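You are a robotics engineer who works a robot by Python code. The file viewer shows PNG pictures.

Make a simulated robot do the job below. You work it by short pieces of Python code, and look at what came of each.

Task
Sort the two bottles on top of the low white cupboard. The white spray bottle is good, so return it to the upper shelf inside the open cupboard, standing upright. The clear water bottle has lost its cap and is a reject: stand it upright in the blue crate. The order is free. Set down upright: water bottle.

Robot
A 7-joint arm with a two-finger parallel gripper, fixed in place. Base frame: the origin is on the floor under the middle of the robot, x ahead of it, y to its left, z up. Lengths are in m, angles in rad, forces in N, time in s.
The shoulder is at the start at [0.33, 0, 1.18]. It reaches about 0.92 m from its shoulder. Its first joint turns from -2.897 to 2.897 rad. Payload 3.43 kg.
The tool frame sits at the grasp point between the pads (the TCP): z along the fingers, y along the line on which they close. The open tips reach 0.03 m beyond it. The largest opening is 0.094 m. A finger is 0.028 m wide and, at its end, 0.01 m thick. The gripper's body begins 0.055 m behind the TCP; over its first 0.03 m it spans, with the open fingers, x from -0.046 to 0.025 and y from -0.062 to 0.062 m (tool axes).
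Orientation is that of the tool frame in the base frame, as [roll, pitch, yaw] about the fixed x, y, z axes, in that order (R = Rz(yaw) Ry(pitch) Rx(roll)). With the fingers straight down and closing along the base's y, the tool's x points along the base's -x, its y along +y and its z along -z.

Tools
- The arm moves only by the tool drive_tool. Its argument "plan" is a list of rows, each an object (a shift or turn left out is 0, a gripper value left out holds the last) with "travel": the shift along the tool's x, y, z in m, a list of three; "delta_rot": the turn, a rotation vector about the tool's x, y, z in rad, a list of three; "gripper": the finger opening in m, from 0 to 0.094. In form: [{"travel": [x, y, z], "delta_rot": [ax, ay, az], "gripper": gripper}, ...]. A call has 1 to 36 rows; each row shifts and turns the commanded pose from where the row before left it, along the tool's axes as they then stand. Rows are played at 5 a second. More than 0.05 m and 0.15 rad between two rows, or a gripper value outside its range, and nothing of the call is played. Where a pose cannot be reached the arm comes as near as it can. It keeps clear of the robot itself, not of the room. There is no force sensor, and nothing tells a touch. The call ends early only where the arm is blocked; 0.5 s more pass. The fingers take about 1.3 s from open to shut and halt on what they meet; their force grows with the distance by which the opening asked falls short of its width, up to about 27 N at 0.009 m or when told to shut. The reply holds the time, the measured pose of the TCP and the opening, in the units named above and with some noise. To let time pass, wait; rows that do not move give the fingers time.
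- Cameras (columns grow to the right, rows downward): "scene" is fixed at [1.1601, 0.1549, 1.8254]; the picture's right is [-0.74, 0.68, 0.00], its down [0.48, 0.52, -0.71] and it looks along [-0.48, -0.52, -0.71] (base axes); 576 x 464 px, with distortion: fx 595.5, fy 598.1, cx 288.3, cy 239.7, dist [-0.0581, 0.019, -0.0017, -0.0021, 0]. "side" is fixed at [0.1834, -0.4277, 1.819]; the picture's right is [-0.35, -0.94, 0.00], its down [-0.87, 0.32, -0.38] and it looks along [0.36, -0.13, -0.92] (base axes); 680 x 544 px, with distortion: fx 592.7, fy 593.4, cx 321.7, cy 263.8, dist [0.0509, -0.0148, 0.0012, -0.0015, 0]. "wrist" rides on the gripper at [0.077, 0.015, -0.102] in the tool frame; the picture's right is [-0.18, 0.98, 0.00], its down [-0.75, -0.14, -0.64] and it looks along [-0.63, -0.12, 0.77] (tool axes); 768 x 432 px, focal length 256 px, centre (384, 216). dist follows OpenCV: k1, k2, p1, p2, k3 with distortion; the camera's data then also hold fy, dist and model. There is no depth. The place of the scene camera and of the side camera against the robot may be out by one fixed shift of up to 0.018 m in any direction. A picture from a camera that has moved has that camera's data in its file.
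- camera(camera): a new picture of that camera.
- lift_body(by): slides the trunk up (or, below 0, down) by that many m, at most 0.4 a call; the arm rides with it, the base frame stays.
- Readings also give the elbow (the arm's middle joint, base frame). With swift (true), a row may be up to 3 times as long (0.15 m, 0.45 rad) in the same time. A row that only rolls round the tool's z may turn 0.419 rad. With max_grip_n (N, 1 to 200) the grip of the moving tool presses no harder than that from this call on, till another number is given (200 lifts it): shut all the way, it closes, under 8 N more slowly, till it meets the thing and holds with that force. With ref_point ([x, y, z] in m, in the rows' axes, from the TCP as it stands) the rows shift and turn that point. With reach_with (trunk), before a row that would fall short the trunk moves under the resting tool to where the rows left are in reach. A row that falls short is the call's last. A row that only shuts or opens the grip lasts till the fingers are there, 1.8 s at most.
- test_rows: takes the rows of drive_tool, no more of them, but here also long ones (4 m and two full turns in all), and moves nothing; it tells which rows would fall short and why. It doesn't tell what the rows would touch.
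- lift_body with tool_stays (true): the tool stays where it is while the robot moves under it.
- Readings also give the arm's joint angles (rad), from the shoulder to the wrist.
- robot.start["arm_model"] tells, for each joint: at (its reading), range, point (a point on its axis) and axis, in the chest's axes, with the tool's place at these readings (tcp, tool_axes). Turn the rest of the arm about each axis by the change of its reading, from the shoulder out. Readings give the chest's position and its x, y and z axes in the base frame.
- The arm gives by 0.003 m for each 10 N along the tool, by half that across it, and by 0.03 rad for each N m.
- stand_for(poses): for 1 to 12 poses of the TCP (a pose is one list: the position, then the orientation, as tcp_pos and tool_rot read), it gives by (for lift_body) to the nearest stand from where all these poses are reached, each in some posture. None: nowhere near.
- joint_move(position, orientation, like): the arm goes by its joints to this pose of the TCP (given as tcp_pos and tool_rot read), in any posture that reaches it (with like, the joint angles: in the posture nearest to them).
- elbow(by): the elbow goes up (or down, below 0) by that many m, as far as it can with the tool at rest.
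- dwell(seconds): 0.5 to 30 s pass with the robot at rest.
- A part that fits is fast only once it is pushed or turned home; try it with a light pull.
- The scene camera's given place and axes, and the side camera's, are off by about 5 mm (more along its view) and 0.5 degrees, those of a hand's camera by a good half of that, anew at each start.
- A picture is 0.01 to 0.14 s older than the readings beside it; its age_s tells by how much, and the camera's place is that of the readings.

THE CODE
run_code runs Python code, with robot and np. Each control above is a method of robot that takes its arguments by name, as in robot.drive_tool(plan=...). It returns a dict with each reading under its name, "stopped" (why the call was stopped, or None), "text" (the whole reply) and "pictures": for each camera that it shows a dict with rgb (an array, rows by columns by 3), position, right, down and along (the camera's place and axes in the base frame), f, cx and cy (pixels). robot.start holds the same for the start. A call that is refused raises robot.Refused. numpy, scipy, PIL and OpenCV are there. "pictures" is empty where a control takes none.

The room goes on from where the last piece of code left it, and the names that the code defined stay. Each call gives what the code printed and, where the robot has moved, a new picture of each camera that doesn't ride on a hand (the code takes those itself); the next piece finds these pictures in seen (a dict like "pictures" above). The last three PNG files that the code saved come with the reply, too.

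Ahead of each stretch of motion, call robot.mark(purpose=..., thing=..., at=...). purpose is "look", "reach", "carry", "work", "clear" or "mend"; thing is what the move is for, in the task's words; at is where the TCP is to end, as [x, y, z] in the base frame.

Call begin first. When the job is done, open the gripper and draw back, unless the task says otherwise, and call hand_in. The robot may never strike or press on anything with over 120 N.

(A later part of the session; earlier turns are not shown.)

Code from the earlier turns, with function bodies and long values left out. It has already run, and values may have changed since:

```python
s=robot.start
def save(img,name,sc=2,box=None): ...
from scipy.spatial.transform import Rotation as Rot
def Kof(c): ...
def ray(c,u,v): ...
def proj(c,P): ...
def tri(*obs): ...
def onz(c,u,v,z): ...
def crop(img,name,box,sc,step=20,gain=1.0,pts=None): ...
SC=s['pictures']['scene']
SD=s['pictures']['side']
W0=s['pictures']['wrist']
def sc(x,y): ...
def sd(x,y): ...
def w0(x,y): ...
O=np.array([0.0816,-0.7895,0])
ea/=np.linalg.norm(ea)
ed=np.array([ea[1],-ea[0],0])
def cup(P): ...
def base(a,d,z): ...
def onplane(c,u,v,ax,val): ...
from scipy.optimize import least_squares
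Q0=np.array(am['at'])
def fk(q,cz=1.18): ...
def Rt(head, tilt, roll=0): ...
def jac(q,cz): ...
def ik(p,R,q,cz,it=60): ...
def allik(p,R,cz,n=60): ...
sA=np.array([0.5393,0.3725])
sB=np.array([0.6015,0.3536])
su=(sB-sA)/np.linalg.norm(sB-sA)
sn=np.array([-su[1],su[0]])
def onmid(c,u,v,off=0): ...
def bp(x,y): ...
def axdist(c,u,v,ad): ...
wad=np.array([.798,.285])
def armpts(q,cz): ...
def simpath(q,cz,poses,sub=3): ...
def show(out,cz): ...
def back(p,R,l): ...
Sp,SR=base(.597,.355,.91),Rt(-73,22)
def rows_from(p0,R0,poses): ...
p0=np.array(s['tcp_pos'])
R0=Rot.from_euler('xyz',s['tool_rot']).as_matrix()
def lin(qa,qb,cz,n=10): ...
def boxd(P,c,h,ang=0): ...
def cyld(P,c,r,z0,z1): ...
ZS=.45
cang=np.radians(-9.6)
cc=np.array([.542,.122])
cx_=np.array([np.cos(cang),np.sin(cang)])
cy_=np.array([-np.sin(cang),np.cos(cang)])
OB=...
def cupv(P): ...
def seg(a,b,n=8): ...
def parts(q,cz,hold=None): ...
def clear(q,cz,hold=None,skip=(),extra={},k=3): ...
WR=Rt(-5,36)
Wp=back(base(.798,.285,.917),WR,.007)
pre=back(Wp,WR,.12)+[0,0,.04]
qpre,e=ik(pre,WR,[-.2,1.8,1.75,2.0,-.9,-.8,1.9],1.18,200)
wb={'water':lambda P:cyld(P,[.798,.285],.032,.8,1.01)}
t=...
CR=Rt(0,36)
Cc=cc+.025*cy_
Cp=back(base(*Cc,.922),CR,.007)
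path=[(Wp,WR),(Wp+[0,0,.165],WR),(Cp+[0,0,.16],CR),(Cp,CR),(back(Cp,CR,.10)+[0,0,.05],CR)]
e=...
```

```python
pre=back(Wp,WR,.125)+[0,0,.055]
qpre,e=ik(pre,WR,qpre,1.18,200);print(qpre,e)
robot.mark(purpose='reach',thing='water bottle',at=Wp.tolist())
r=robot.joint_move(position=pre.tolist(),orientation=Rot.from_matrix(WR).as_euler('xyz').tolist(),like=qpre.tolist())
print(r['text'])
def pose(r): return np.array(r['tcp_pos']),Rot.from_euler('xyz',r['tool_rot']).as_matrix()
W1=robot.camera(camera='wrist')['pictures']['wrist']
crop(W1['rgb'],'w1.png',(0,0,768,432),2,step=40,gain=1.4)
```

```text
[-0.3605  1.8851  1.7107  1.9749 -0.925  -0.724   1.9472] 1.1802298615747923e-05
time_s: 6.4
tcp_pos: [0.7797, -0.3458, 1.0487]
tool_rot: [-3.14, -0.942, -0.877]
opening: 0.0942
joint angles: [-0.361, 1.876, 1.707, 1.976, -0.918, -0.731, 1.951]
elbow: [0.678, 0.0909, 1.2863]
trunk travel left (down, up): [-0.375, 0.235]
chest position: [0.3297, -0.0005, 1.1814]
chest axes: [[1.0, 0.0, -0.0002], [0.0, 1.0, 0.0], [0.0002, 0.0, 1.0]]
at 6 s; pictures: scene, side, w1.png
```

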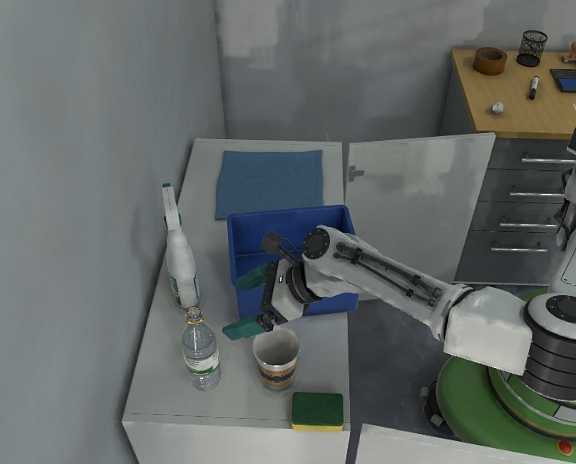

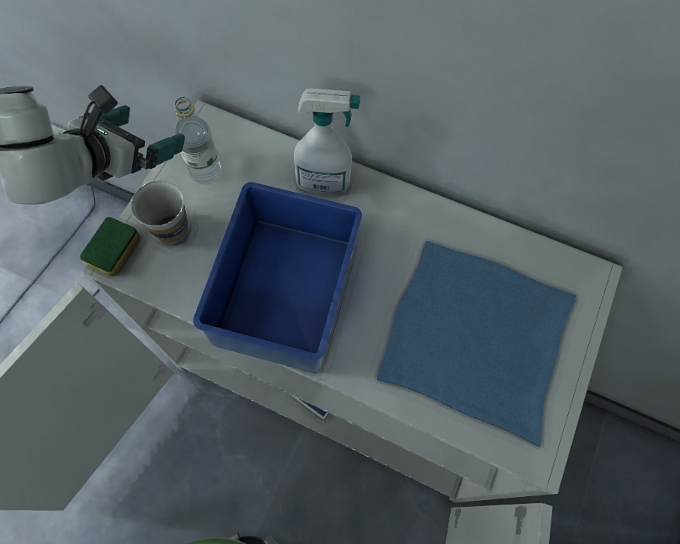

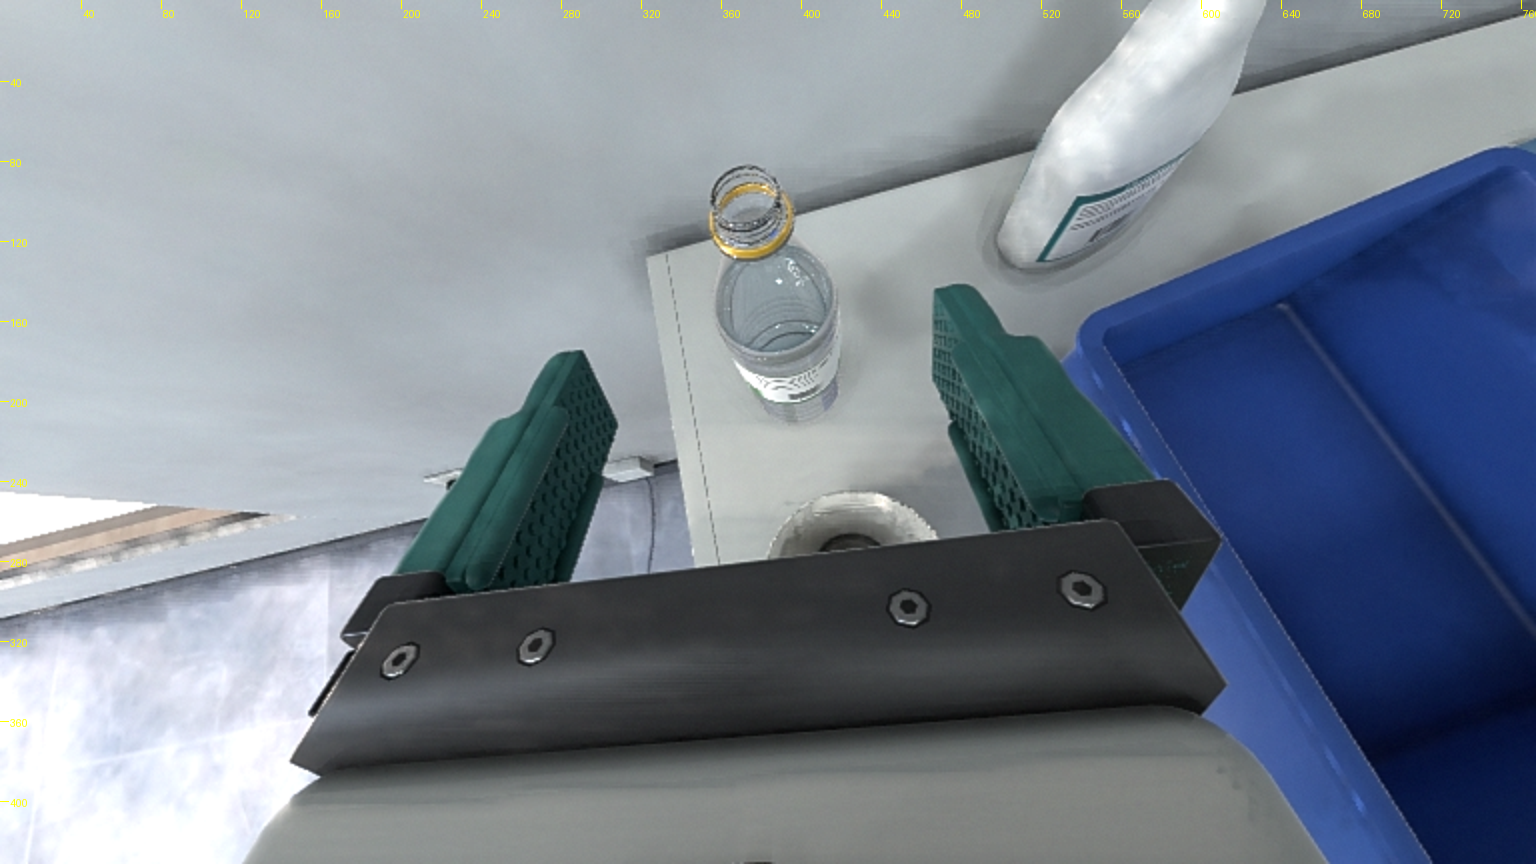

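```python
S1=seen['side'];C1=seen['scene']
print({k:v for k,v in W1.items() if k!='rgb'})
def w1(x,y): return (W1,x/2-.5,y/2-.5)
for n,o in {'wtop':[(SC,193.3,311.3),(SD,182.5,102.8),w1(745,195)],'ring':[(SC,193.5,316),(SD,183.8,108.3),w1(752,221)],'backL':[sc(293,1012),sd(396,200),w1(647,257)]}.items():
    P,e=tri(*o);print(n,cup(P),e,cup(tri(*o[:2])[0]),proj(W1,tri(*o[:2])[0]),o[2][1:])
p1,R1=pose(r)
tips=np.array([[x,y,.03] for x in(-.014,.014) for y in(-.047,.047,-.057,.057)])
crop(W1['rgb'],'a.png',(310,60,640,230),4.5,gain=1.3,pts=proj(W1,tips@R1.T+p1))
crop(S1['rgb'],'b.png',(60,70,240,280),6,gain=1.6,pts=proj(S1,tips@R1.T+p1))
crop(C1['rgb'],'c.png',(200,220,340,400),7,gain=1.5,pts=proj(C1,tips@R1.T+p1))
```

```text
{'position': array([ 0.7443, -0.3262,  1.1713]), 'right': array([-0.8237, -0.5467, -0.1507]), 'down': array([-0.5081,  0.8295, -0.2319]), 'along': array([ 0.2518, -0.1145, -0.961 ]), 'f': 256.2, 'cx': 384.0, 'cy': 216.0, 'age_s': 0.016}
wtop [0.8001 0.2836 1.0069] [0.0042, 0.0021, 0.0061] [0.7978 0.2849 1.0095] [[377.128   84.1976]] (372.0, 97.0)
ring [0.8003 0.2834 0.993 ] [0.0055, 0.0015, 0.0069] [0.7982 0.2851 0.996 ] [[379.6252  96.307 ]] (375.5, 110.0)
backL [0.9022 0.4277 0.7937] [0.0049, 0.0043, 0.0085] [0.8983 0.4305 0.7936] [[327.7709 122.0396]] (323.0, 128.0)
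at 6 s; pictures: a.png, b.png, c.png
```

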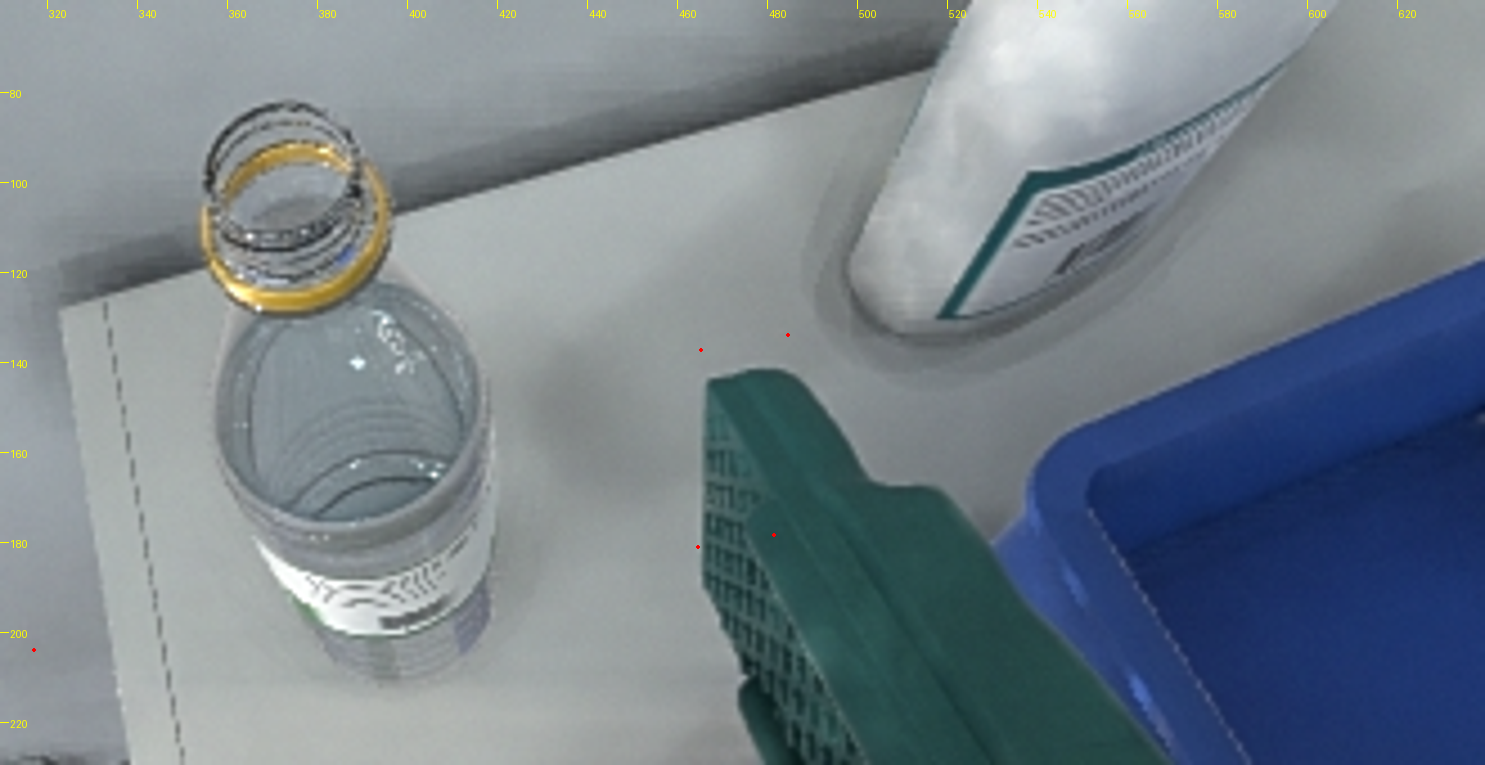

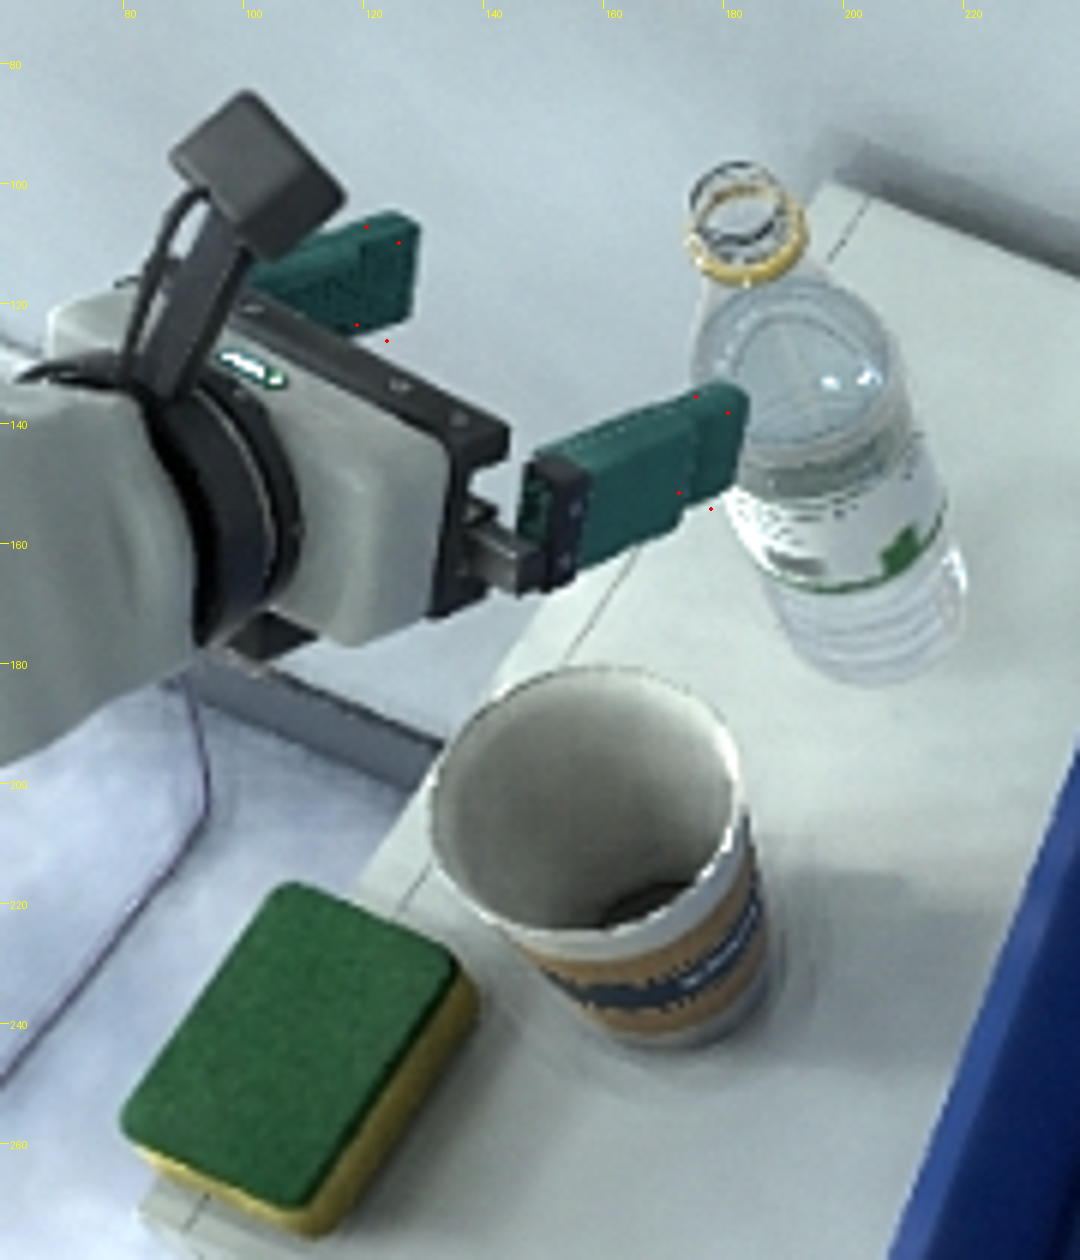

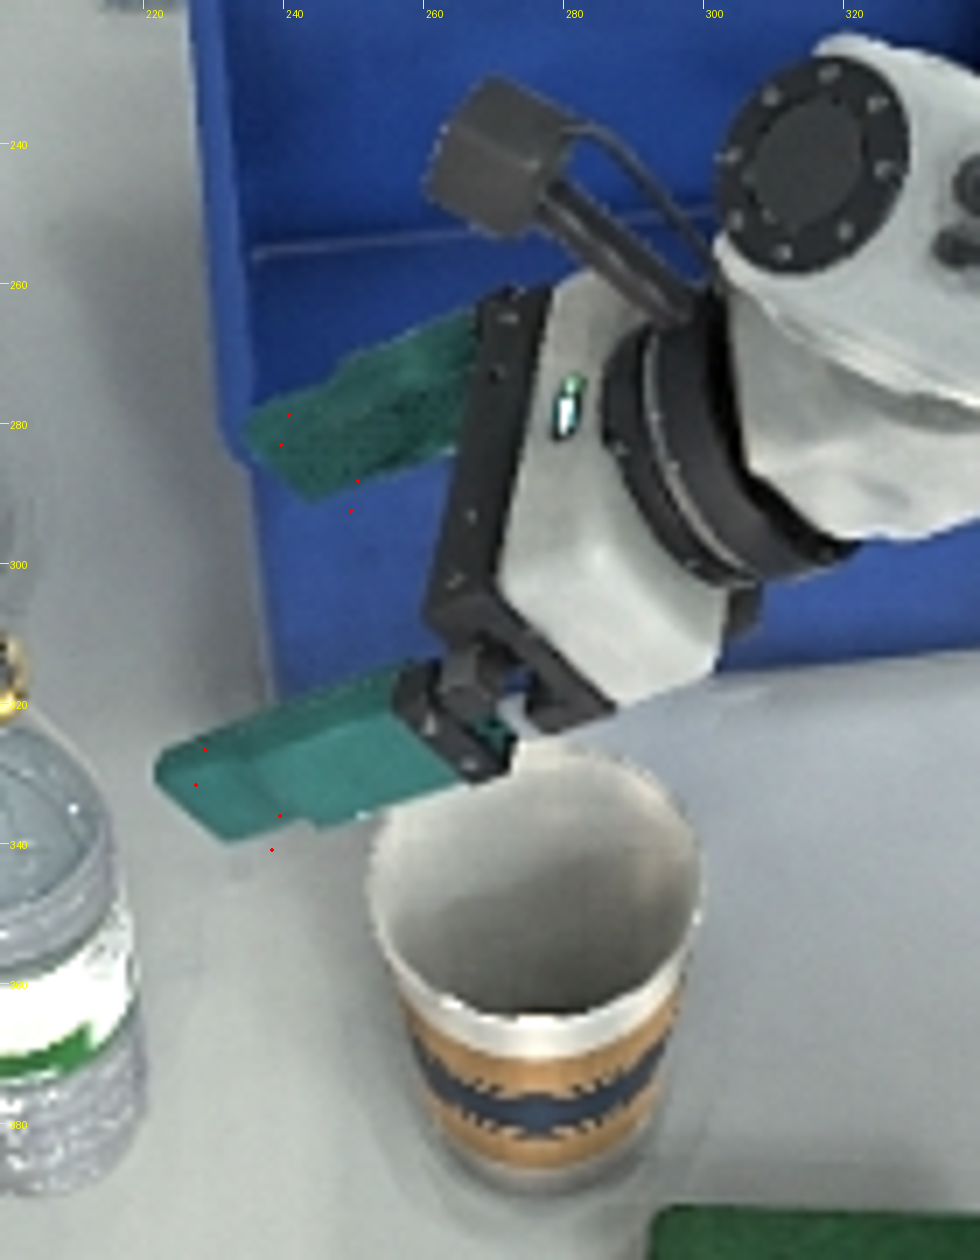

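```python
poseW={'W0':(np.array(s['tcp_pos']),Rot.from_euler('xyz',s['tool_rot']).as_matrix()),'W1':(p1,R1)}
CAM={'SC':SC,'SD':SD,'W0':W0,'W1':W1}
def adj(c,dp,dr):
    Rr=Rot.from_rotvec(dr).as_matrix();o=dict(c);o['position']=np.array(c['position'])+dp
    for k in('right','down','along'):o[k]=Rr@np.array(c[k])
    return o
def cams(x):
    o={'SC':adj(SC,x[0:3]+x[3:6],x[6:9]),'SD':adj(SD,x[0:3]+x[9:12],x[12:15])}
    for k,(p,R) in poseW.items(): o[k]=adj(CAM[k],R@x[15:18],R@x[18:21])
    return o
def z2(x,y): return (x/2-.5,y/2-.5)
def z24(x,y): return (x/2.4-.5,y/2.4-.5)
PTS={'backR':{'SC':z24(468,332),'SD':z2(1245,532),'W0':z2(94,385)},
'frontR':{'SC':z24(820,340),'SD':(557.3,492.8)},
'backL':{'SC':(121.3,421.5),'SD':(197,99.5),'W1':(322.8,128)},
'frontL':{'SC':(349.8,430.3),'SD':(82,271.5)},
'cloth1':{'SC':z24(537,362),'SD':z2(1152,591),'W0':(80.4,175)},
'cloth2':{'SC':z24(773,360),'SD':(539.7,446),'W0':z2(109,36)},
'cloth3':{'SC':(214.5,219),'SD':z2(853,482)},
'cloth4':{'SD':(376.6,379),'W0':(267.3,127.5)},
'wtop':{'SC':(193.3,311.3),'SD':(182.3,102.8),'W1':(372.3,97)},
'ring':{'SC':(193.5,316),'SD':(183.8,108.3),'W1':(375.3,109.5)},
'labTL':{'SD':(296.5,164.2),'W1':(537.5,97.2),'SC':(193.3,279)},
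'labBL':{'SD':(297.3,185.8),'W1':(517.2,130.2),'SC':(196.8,298.5)},
'cupc':{'SC':(276,345.3),'SD':(157.5,202.2)},
'seamF':{'SC':(166.6,187.3),'SD':(348.5,94.6)},
'seamR':{'SC':(169.8,209.5),'SD':(306.5,92)},
'doorLb':{'SD':z2(130,1019),'W0':z2(1091,80)},
}
FING=[('SC','W1',(.014,-.057),(221.5,330.6)),('SC','W1',(-.014,-.057),(232.4,339.8)),('SC','W1',(.014,.047),(234.2,282.4)),('SC','W1',(-.014,.047),(244.5,291.4)),
('SD','W1',(.014,-.047),(129.5,107.5)),('SD','W1',(-.014,-.047),(127.8,122.8)),('SD','W1',(.014,.057),(184.5,135.3)),('SD','W1',(-.014,.057),(182.3,150.7)),
('W1','W1',(.014,.047),(466.8,144)),('W1','W1',(-.014,.047),(465.7,189.5)),('W1','W1',(.014,-.047),(290.5,175)),('W1','W1',(-.014,-.047),(308,212))]
sig=np.r_[[.01]*3,[.004]*3,[.007]*3,[.004]*3,[.007]*3,[.002]*3,[.005]*3,.001]
def BA():
    names=list(PTS);X0=np.array([tri(*[(CAM[k],*uv) for k,uv in PTS[n].items()])[0] for n in names])
    def res(x):
        C=cams(x);X=x[22:].reshape(-1,3);o=[x[:22]/sig]
        for n,P in zip(names,X):
            for k,uv in PTS[n].items(): o.append((proj(C[k],P)[0]-uv)/.8)
        for k,w,xy,uv in FING:
            p,R=poseW[w];o.append((proj(C[k],p+R@np.array([*xy,.03+x[21]]))[0]-uv)/(1.0 if k[0]=='S' else 2))
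        return np.concatenate(o)
    so=least_squares(res,np.r_[np.zeros(22),X0.ravel()],x_scale=.01,loss='soft_l1')
    print('rms',np.sqrt(np.mean(so.fun**2)),'max',np.abs(so.fun).max());print(so.x[:22])
    X=dict(zip(names,so.x[22:].reshape(-1,3)))
    for n in names:print(n,cup(X[n]))
    return so.x[:22],cams(so.x),X
xb,CC,X=BA()
crop(S1['rgb'],'a.png',(130,170,380,430),4.5,gain=1.6)
```

```text
rms 0.5441718596980839 max 4.261293917100094
[-0.0067  0.0064 -0.0025 -0.001  -0.0004 -0.0001  0.0002 -0.0008 -0.0001
  0.      0.0013 -0.0003 -0.0023 -0.0042  0.0023 -0.0007  0.0013  0.0085
 -0.0052  0.0006 -0.0015 -0.0004]
backR [0.0063 0.4204 0.8036]
frontR [ 0.0051 -0.0067  0.8043]
backL [0.9014 0.4205 0.798 ]
frontL [ 0.8998 -0.0071  0.7987]
cloth1 [0.0677 0.3275 0.807 ]
cloth2 [0.0501 0.0496 0.8045]
cloth3 [0.3489 0.3162 0.8046]
cloth4 [0.3316 0.0376 0.8009]
wtop [0.8001 0.2754 1.0111]
ring [0.8004 0.2755 0.9972]
labTL [0.6176 0.3187 0.8853]
labBL [0.6172 0.3174 0.8176]
cupc [0.7934 0.1347 0.9097]
seamF [0.5421 0.3633 1.069 ]
seamR [0.6042 0.344  1.0658]
doorLb [ 0.9398 -0.4572  0.127 ]
at 6 s; pictures: a.png
```

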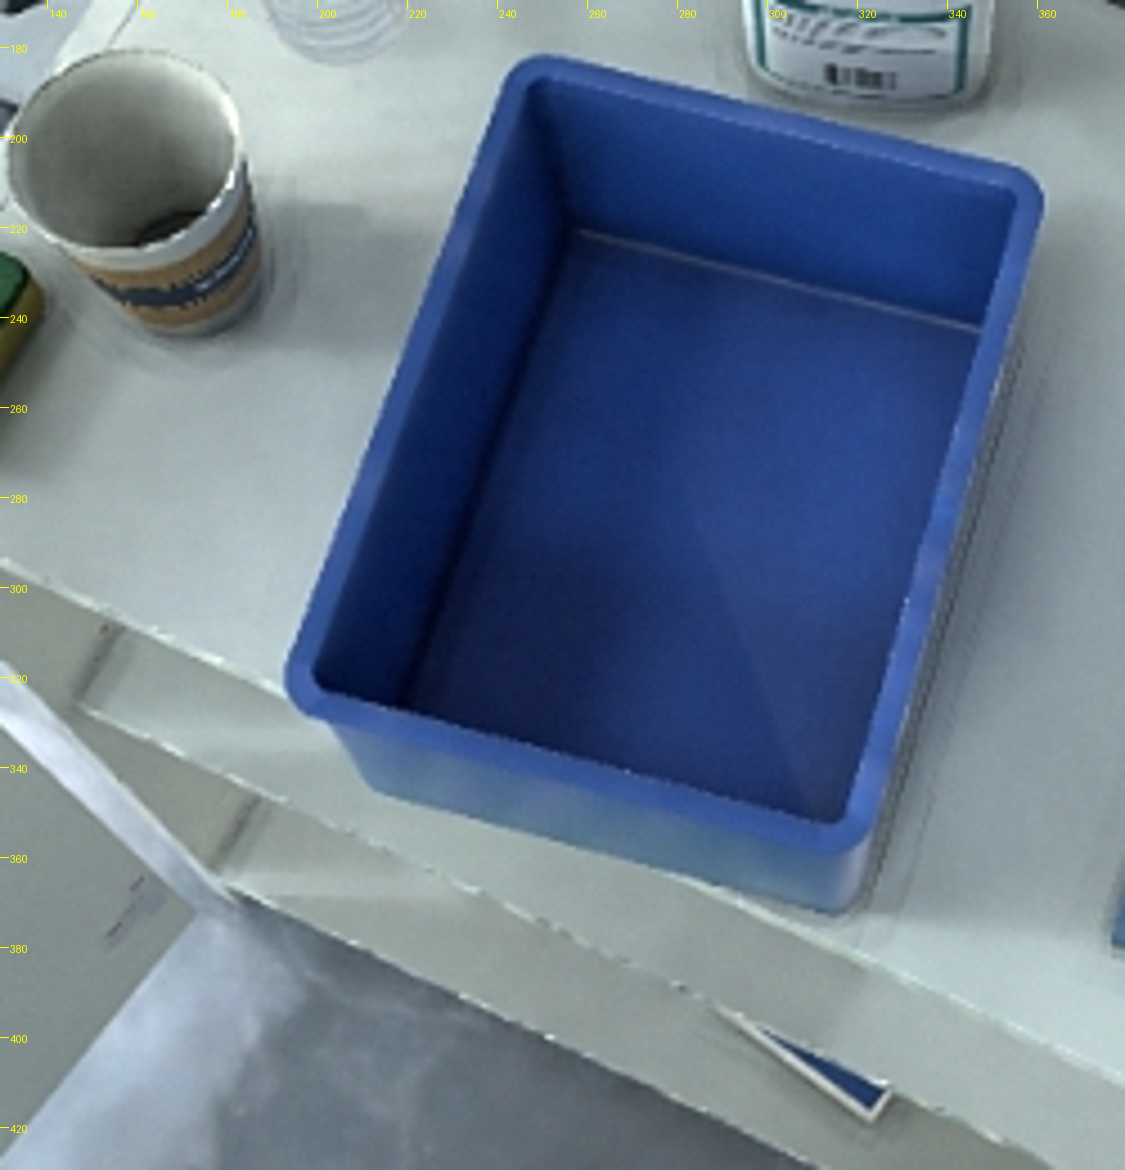

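```python
cSC,cSD,cW0,cW1=[CC[k] for k in('SC','SD','W0','W1')]
P,e=tri((cSC,235,256),(cW1,641,152.5));print('floor BR',cup(P),e)
for n,o in {'inBL':[(cSD,247,187.5),(cSC,235,281),(cW1,551,168)],'inBR':[(cSD,354.5,213),(cSC,231.5,218),(cW1,756,83)],'inFL':[(cSD,199,321),(cSC,360,271),(cW0,428,224)],'inFR':[(cSD,316.5,352),(cW0,313.5,183.5)]}.items():
    P,e=tri(*o);print(n,cup(P),e)
print('floor line',cup(onz(cSD,258,221,.805)),cup(onz(cSD,347,242.5,.805)))
wad=np.array([.8002,.2755])
for o in [(cW1,357.5,153),(cW1,418,150),(cW1,419.5,175),(cW1,366,180),(cW1,418.5,192)]: print(o[1:],axdist(*o,wad))
for nm,uv in [('water line near',(385,175.5)),('label top',(389,188)),('label bot',(392,201)),('bottom',(396,210.5))]:
    o,rr=ray(cW1,*uv);oc=cup(o);rc=np.array([rr@ea,rr@ed,rr[2]]);L=np.linalg.norm(wad-oc[:2])-.032;print(nm,oc[2]+rc[2]*L/np.linalg.norm(rc[:2]))
P,e=tri((cSD,147.5,326.7),(cW0,460.5,169.5));print('shelfL',cup(P),e)
for c,uv,a in [(cSD,(147.5,326.7),.882),(cW0,(460.5,169.5),.882),(cSD,(490,489),.023),(cW0,(181,41),.023),(cW0,(186,0),.023)]: print(onplane(c,*uv,0,a))
```

```text
floor BR [0.4471 0.2558 0.7765] [0.0004, 0.0004]
inBL [0.6595 0.2194 0.9299] [0.0025, 0.0039, 0.0017]
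inBR [0.4739 0.2505 0.9287] [0.0001, 0.0013, 0.0013]
inFL [ 0.6179 -0.0252  0.9268] [0.0007, 0.0008, 0.0001]
inFR [0.4314 0.0079 0.9272] [0.0008, 0.0008]
floor line [0.6539 0.2189 0.805 ] [0.4818 0.2494 0.805 ]
(357.5, 153) [0.0278 0.9538]
(418, 150) [0.0309 0.9276]
(419.5, 175) [0.0315 0.8627]
(366, 180) [0.0336 0.8962]
(418.5, 192) [0.0291 0.7956]
water line near 0.9466760769991871
label top 0.9131720661513868
label bot 0.8687518714018936
bottom 0.8228506864256364
shelfL [0.8743 0.0027 0.4549] [0.0001, 0.0001]
[0.882  0.0053 0.436 ]
[0.882  0.0063 0.4421]
[0.023  0.0048 0.4506]
[0.023  0.1413 0.4518]
[0.023  0.0448 0.4566]
at 6 s; pictures: none, as the robot has not moved
```

```python
from scipy.spatial.transform import Slerp
from scipy.ndimage import gaussian_filter1d
cc=np.array([.5457,.113])
OB.update({'top':lambda P:boxd(P,[.452,.207,.79],[.449,.215,.011]),'shelf':lambda P:boxd(P,[.452,.213,ZS-.01],[.449,.21,.01]),
 'sideL':lambda P:boxd(P,[.891,.207,.4],[.01,.215,.4]),'sideR':lambda P:boxd(P,[.013,.207,.4],[.01,.215,.4]),
 'doorL':lambda P:boxd(P,[.927,-.253,.45],[.012,.23,.35],np.radians(9.5)),'wall':lambda P:.43-np.atleast_2d(P)[:,1],'cup':lambda P:cyld(P,[.793,.135],.042,.8,.912),
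 'spray':lambda P:np.minimum(boxd(P,[.581,.352,.87],[.055,.03,.07],np.radians(-17)),boxd(P,[.573,.354,1.0],[.05,.018,.07],np.radians(-17)))})
def flow(way,vmax=.03,wmax=.10,rnd=.02,acc=.010,v0=.004,v1=.003):
    """way: list of (p,R); corner-rounded, eased; returns poses (without the first)"""
    ps=np.array([w[0] for w in way]);Rs=Rot.from_matrix(np.array([w[1] for w in way]))
    L=[max(np.linalg.norm(ps[i+1]-ps[i]),(Rs[i].inv()*Rs[i+1]).magnitude()*vmax/wmax,1e-4) for i in range(len(ps)-1)]
    u=np.r_[0,np.cumsum(L)];N=max(int(u[-1]/.001),20);t=np.linspace(0,u[-1],N)
    P=np.stack([np.interp(t,u,ps[:,k]) for k in range(3)],1);Qn=Slerp(u,Rs)(t).as_quat()
    for i in range(1,N):
        if Qn[i]@Qn[i-1]<0:Qn[i]*=-1
    if len(way)>2 and rnd>0:
        sg=rnd/(u[-1]/N);m=min(N-1,int(4*sg)+1)
        def sm(A):
            B=np.vstack([2*A[0]-A[m:0:-1],A,2*A[-1]-A[-2:-m-2:-1]]);return gaussian_filter1d(B,sg,axis=0,mode='nearest')[m:m+N]
        P=sm(P);Qn=sm(Qn)
    T=u[-1];v=np.minimum(vmax,np.minimum(np.sqrt(v0**2+2*acc*t),np.sqrt(v1**2+2*acc*.6*(T-t))))
    tt=np.r_[0,np.cumsum(np.diff(t)/(.5*(v[1:]+v[:-1])))];n=int(np.ceil(tt[-1]))
    si=np.interp(np.linspace(0,tt[-1],n+1)[1:],tt,t)
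    out=[(np.array([np.interp(x,t,P[:,k]) for k in range(3)]),Rot.from_quat([np.interp(x,t,Qn[:,k]) for k in range(4)]).as_matrix()) for x in si]
    out[-1]=(way[-1][0],way[-1][1]);return out
cmd=(pre.copy(),WR.copy())
def go(poses,grip=None,**kw):
    global cmd,r
    ps=[(p,R,(grip[i] if isinstance(grip,(list,np.ndarray)) else grip)) for i,(p,R) in enumerate(poses)]
    r=robot.drive_tool(plan=rows_from(*cmd,ps),**kw);cmd=poses[-1][:2]
    p,R=pose(r);print(r['text']);print('cup',cup(p),'err',p-cmd[0],Rot.from_matrix(R@cmd[1].T).as_rotvec(),'elbow',cup(r['elbow']))
    return r
Wax=base(.8002,.2755,.915);Wp=back(Wax,WR,.006)
ap=flow([cmd,(back(Wp,WR,.05)+[0,0,.012],WR),(Wp,WR)],vmax=.026)
sim=simpath(np.array(r['joint angles']),1.18,ap)
print(len(ap),sim[-1],min(clear(q,1.18,k=1) for q,e in sim))
robot.mark(purpose='reach',thing='water bottle',at=Wp.tolist())
go(ap)
W2=robot.camera(camera='wrist')['pictures']['wrist']
crop(W2['rgb'],'w2.png',(0,0,768,432),2,step=40,gain=1.2)
```

```text
9 (array([-0.1231,  1.6052,  1.8677,  1.5903, -0.7156, -0.6133,  1.9858]), np.float64(1.958210567223021e-05)) [(0.017, 'hand', 'cup')]
time_s: 8.5
tcp_pos: [0.8404, -0.4169, 0.9171]
tool_rot: [-3.14, -0.942, -0.877]
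opening: 0.0942
joint angles: [-0.119, 1.602, 1.871, 1.587, -0.709, -0.614, 1.981]
elbow: [0.7044, 0.0087, 1.1809]
joints allow a turn about the tool's z of: [2.269, -6.283]
trunk travel left (down, up): [-0.375, 0.235]
chest position: [0.3297, -0.0006, 1.1814]
chest axes: [[1.0, 0.0, -0.0002], [0.0, 1.0, 0.0001], [0.0002, -0.0001, 1.0]]
cup [0.8004 0.272  0.9171] err [ 0.0008 -0.0011 -0.0014] [ 0.001  -0.0004 -0.0016] elbow [ 1.0046 -0.1254  1.1809]
at 9 s; pictures: scene, side, w2.png
```

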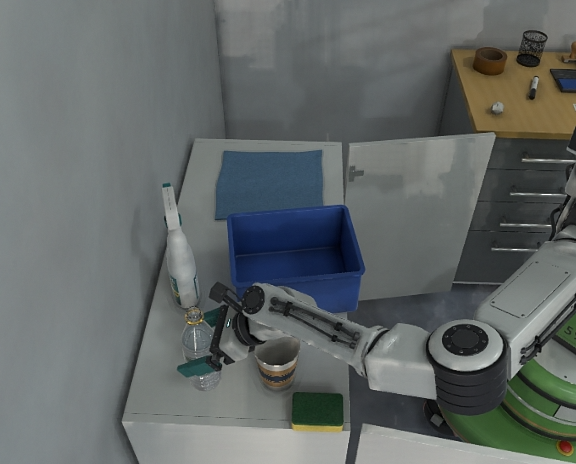

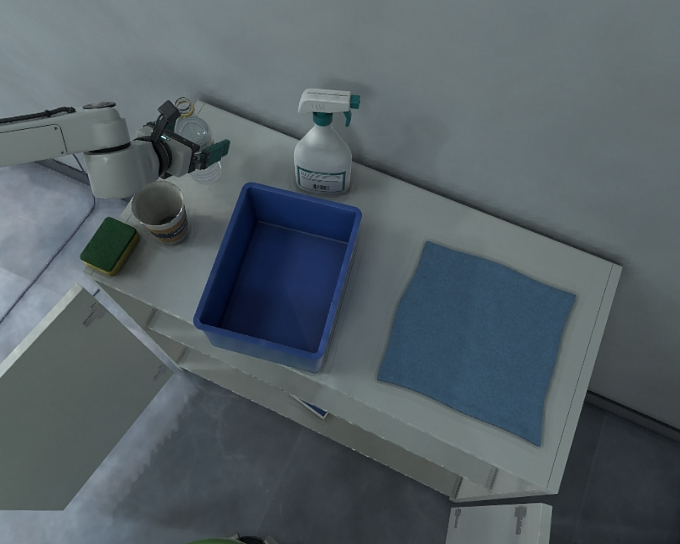

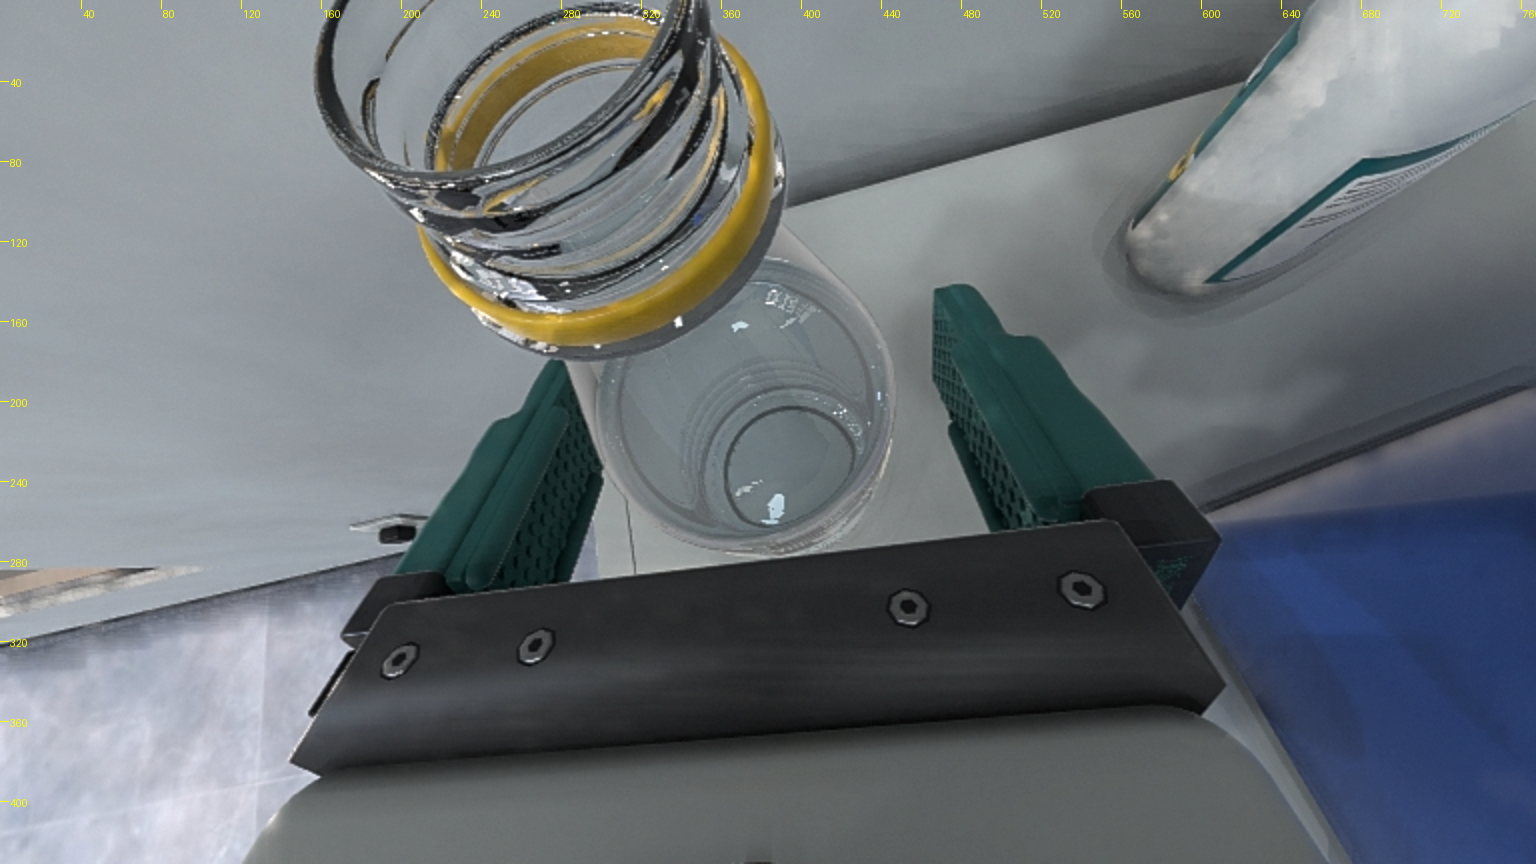

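```python
p2,R2=pose(r)
def wadj(W,R): return adj(W,R@xb[15:18],R@xb[18:21])
cW2=wadj(W2,R2)
th=np.linspace(0,2*np.pi,40)
circ=lambda ad,rad,z:np.array([base(ad[0]+rad*np.cos(t),ad[1]+rad*np.sin(t),z) for t in th])
pp=np.vstack([circ(wad,.0135,1.011),circ(wad,.0155,.997),circ(wad,.029,.947)])
crop(W2['rgb'],'w2.png',(120,0,560,320),3,step=40,gain=1.2,pts=proj(cW2,pp))
P,e=tri((cW2,603,141),(cW1,517.2,130.2),(cSD,297.3,185.8));print(cup(P),e)
P,e=tri((cW2,682,78.5),(cW1,537.5,97.2),(cSD,296.5,164.2));print(cup(P),e)
```

```text
[0.6167 0.3171 0.816 ] [0.0014, 0.0014, 0.0027]
[0.6175 0.3188 0.8857] [0.0002, 0.0003, 0.0001]
at 9 s; pictures: w2.png
```

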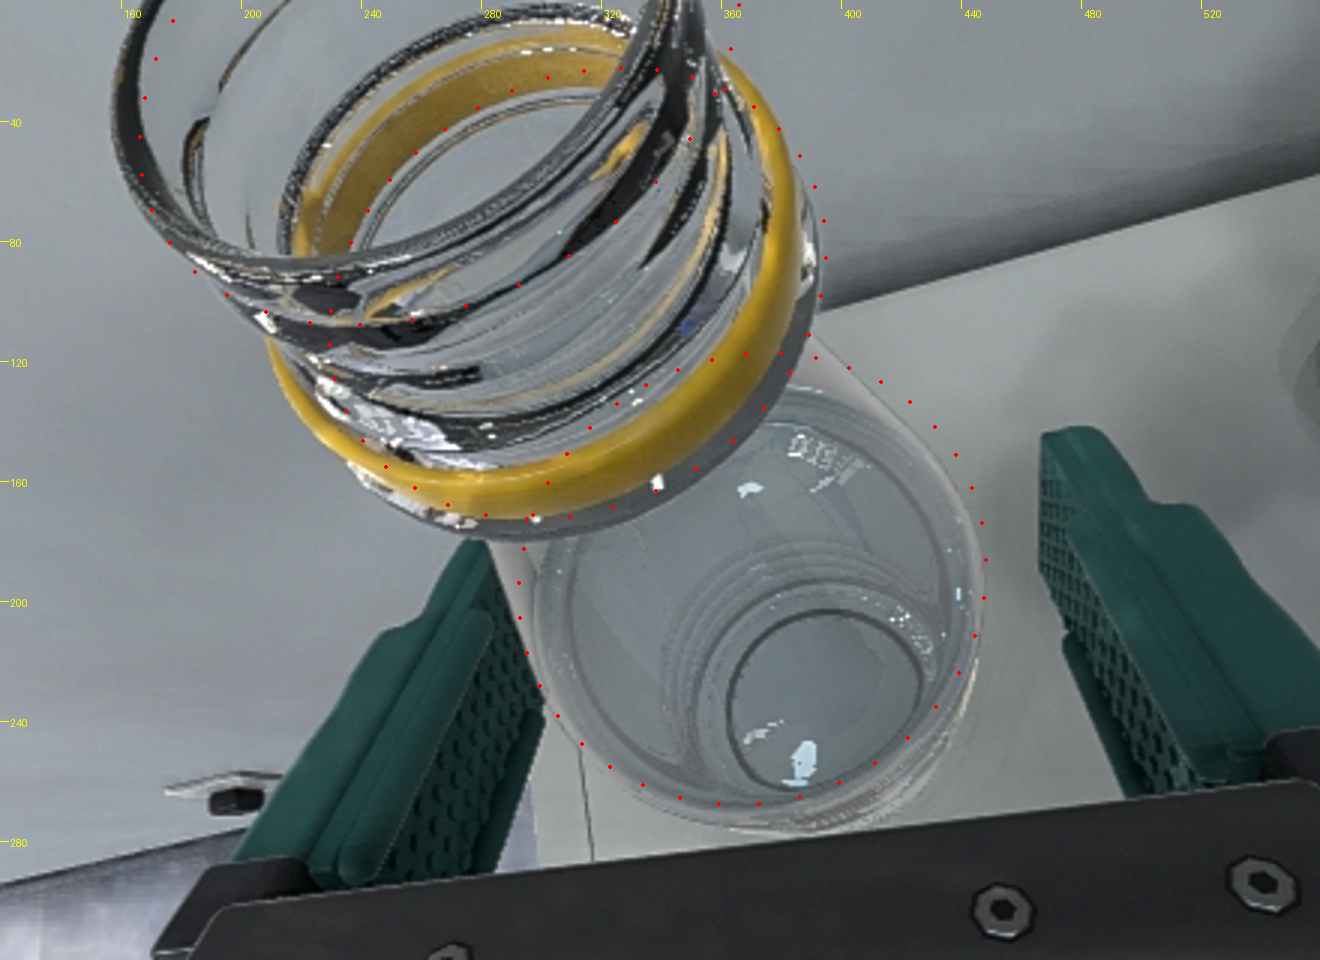

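```python
go([cmd],grip=0.0,max_grip_n=16)
W3=robot.camera(camera='wrist')['pictures']['wrist']
if 0.05<r['opening']<0.07:
    Cc=cc+.028*cy_;CR=Rt(4,36);Cp=back(base(*Cc,.915+.003),CR,.006)
    robot.mark(purpose='carry',thing='water bottle',at=Cp.tolist())
    go(flow([cmd,(Wp+[0,0,.06],WR)],vmax=.02,acc=.006,v1=.008))
    W4=robot.camera(camera='wrist')['pictures']['wrist']
    save(np.vstack([W3['rgb'],W4['rgb']]),'w3.png',1.5)
```

```text
time_s: 10.7
tcp_pos: [0.841, -0.4174, 0.9182]
tool_rot: [-3.137, -0.938, -0.875]
opening: 0.0647
joint angles: [-0.117, 1.604, 1.873, 1.583, -0.714, -0.611, 1.984]
elbow: [0.7047, 0.0063, 1.1841]
joints allow a turn about the tool's z of: [2.269, -6.283]
trunk travel left (down, up): [-0.375, 0.235]
chest position: [0.3297, -0.0005, 1.1813]
chest axes: [[1.0, 0.0, -0.0003], [0.0, 1.0, 0.0], [0.0003, 0.0, 1.0]]
cup [0.8005 0.2727 0.9182] err [ 0.0014 -0.0016 -0.0003] [0.0052 0.0008 0.0028] elbow [ 1.0031 -0.1235  1.1841]
time_s: 12.6
tcp_pos: [0.8381, -0.4162, 0.9799]
tool_rot: [-3.139, -0.939, -0.876]
opening: 0.0647
joint angles: [-0.136, 1.735, 1.845, 1.623, -0.871, -0.618, 2.028]
elbow: [0.7002, 0.0145, 1.231]
joints allow a turn about the tool's z of: [1.571, -6.283]
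trunk travel left (down, up): [-0.375, 0.235]
chest position: [0.3298, -0.0006, 1.1813]
chest axes: [[1.0, 0.0, -0.0003], [0.0, 1.0, 0.0001], [0.0003, -0.0001, 1.0]]
cup [0.7993 0.2698 0.9799] err [-0.0015 -0.0004  0.0014] [0.0036 0.0011 0.0002] elbow [ 1.0057 -0.1325  1.231 ]
at 13 s; pictures: scene, side, w3.png
```

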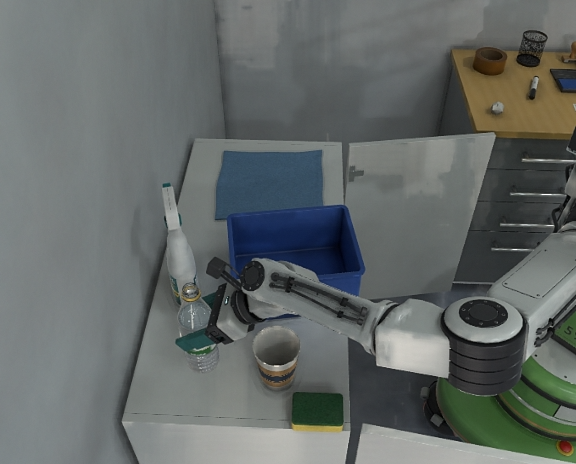

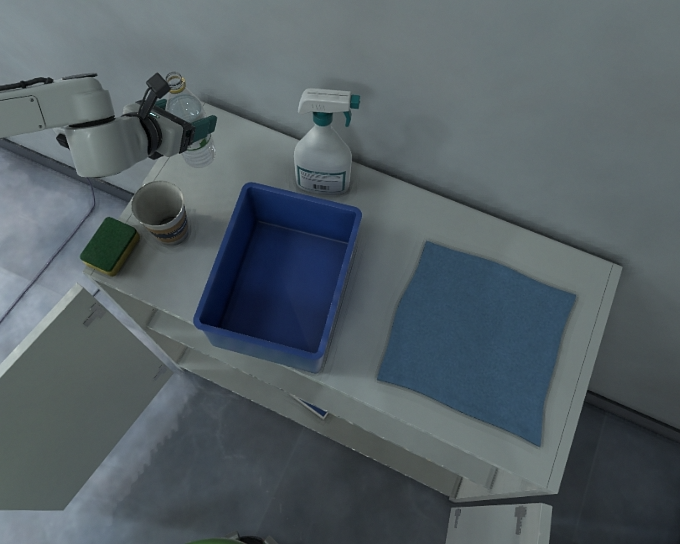

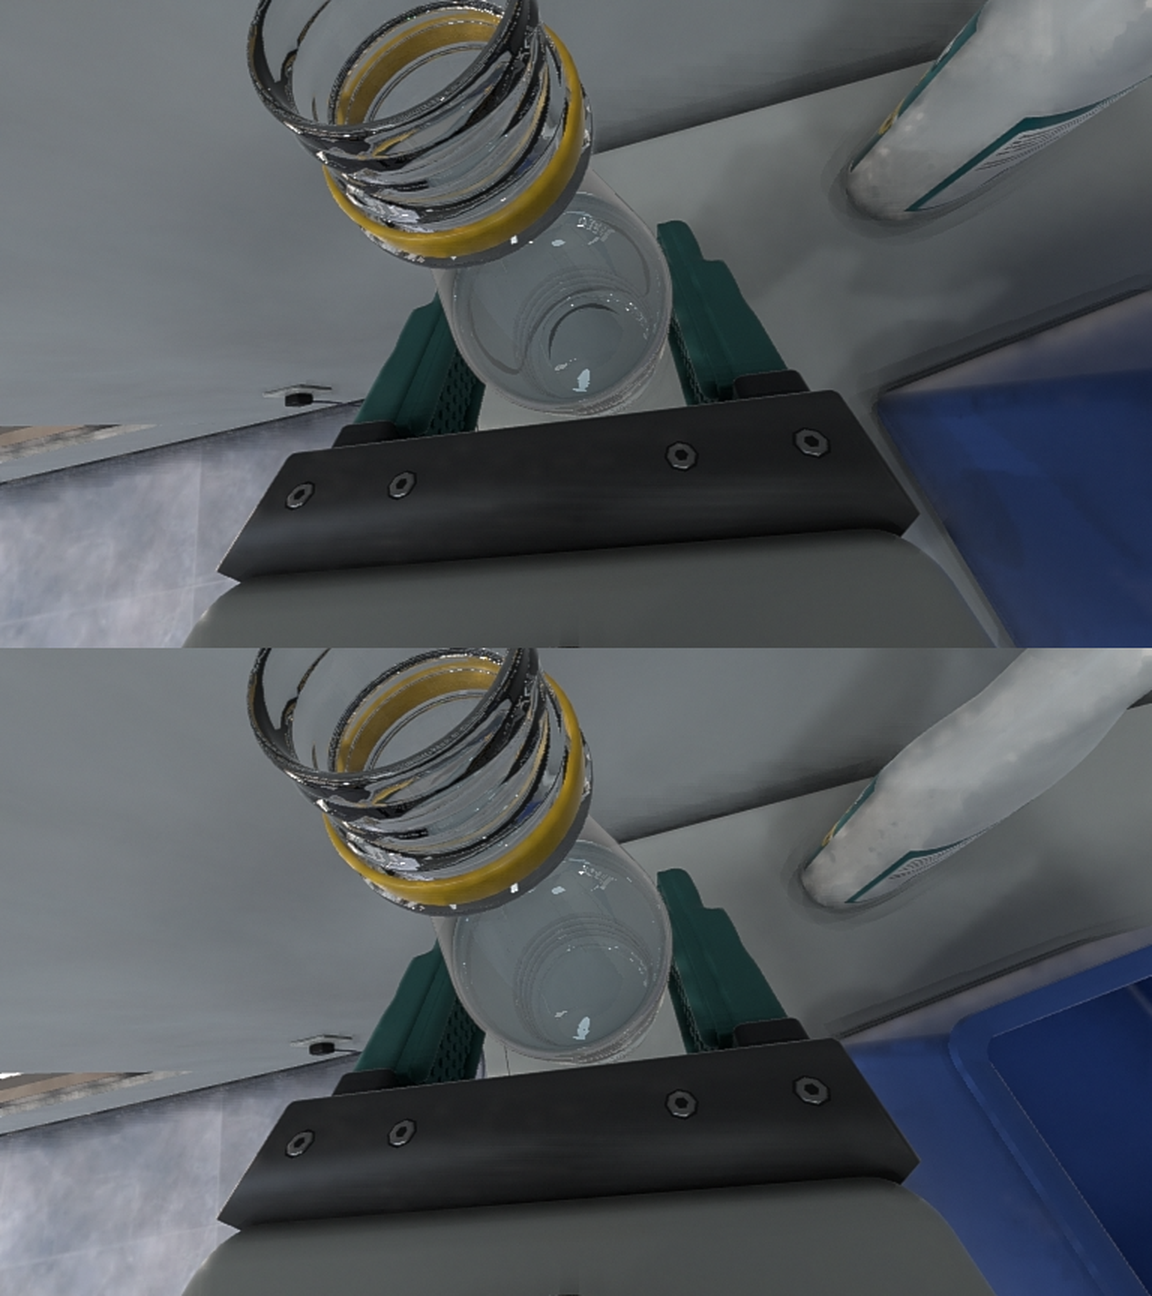

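```python
holdW=(np.vstack([circ(wad,.033,z)[::4] for z in(.80,.83,.86,.9)])-Wp)@WR
ca=flow([cmd,(Wp+[0,0,.178],WR),(Cp+[0,0,.175],CR),(Cp+[0,0,.008],CR)],vmax=.032,rnd=.028,acc=.007)
sim=simpath(np.array(r['joint angles']),1.181,ca)
cl=[clear(q,1.181,hold=holdW,k=1,skip=[('held','top')])[0] for q,e in sim]
print(len(ca),max(e for q,e in sim),cl)
if min(cl)[0]>.012 and len(ca)<=36:
    robot.mark(purpose='carry',thing='water bottle',at=Cp.tolist())
    go(ca)
    W5=robot.camera(camera='wrist')['pictures']['wrist'];save(W5['rgb'],'w5.png',1.5)
```

```text
23 0.0001990185961918095 [(0.066, 'held', 'cup'), (0.066, 'held', 'cup'), (0.066, 'held', 'cup'), (0.068, 'held', 'cup'), (0.078, 'held', 'cup'), (0.084, 'held', 'cup'), (0.075, 'held', 'crate'), (0.055, 'held', 'crate'), (0.047, 'held', 'crate'), (0.047, 'held', 'crate'), (0.047, 'held', 'crate'), (0.047, 'held', 'crate'), (0.051, 'held', 'crate'), (0.06, 'held', 'crate'), (0.061, 'held', 'crate'), (0.059, 'held', 'crate'), (0.059, 'held', 'crate'), (0.049, 'fing', 'crate'), (0.036, 'fing', 'crate'), (0.033, 'fing', 'crate'), (0.032, 'fing', 'crate'), (0.029, 'hand', 'crate'), (0.026, 'hand', 'crate')]
time_s: 17.5
tcp_pos: [0.5663, -0.4971, 0.9305]
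tool_rot: [3.141, -0.943, -0.719]
opening: 0.0647
joint angles: [0.398, 1.634, 1.84, 1.972, -0.578, -1.473, 1.306]
elbow: [0.6578, -0.1789, 1.1917]
joints allow a turn about the tool's z of: [2.269, -5.76]
trunk travel left (down, up): [-0.375, 0.235]
chest position: [0.3308, -0.0007, 1.1779]
chest axes: [[1.0, 0.0, -0.0002], [0.0, 1.0, 0.0001], [0.0002, -0.0001, 1.0]]
cup [0.5497 0.1352 0.9305] err [-0.0006  0.0002  0.001 ] [-0.0006 -0.0002 -0.0025] elbow [ 0.8392 -0.0255  1.1917]
at 18 s; pictures: scene, side, w5.png
```

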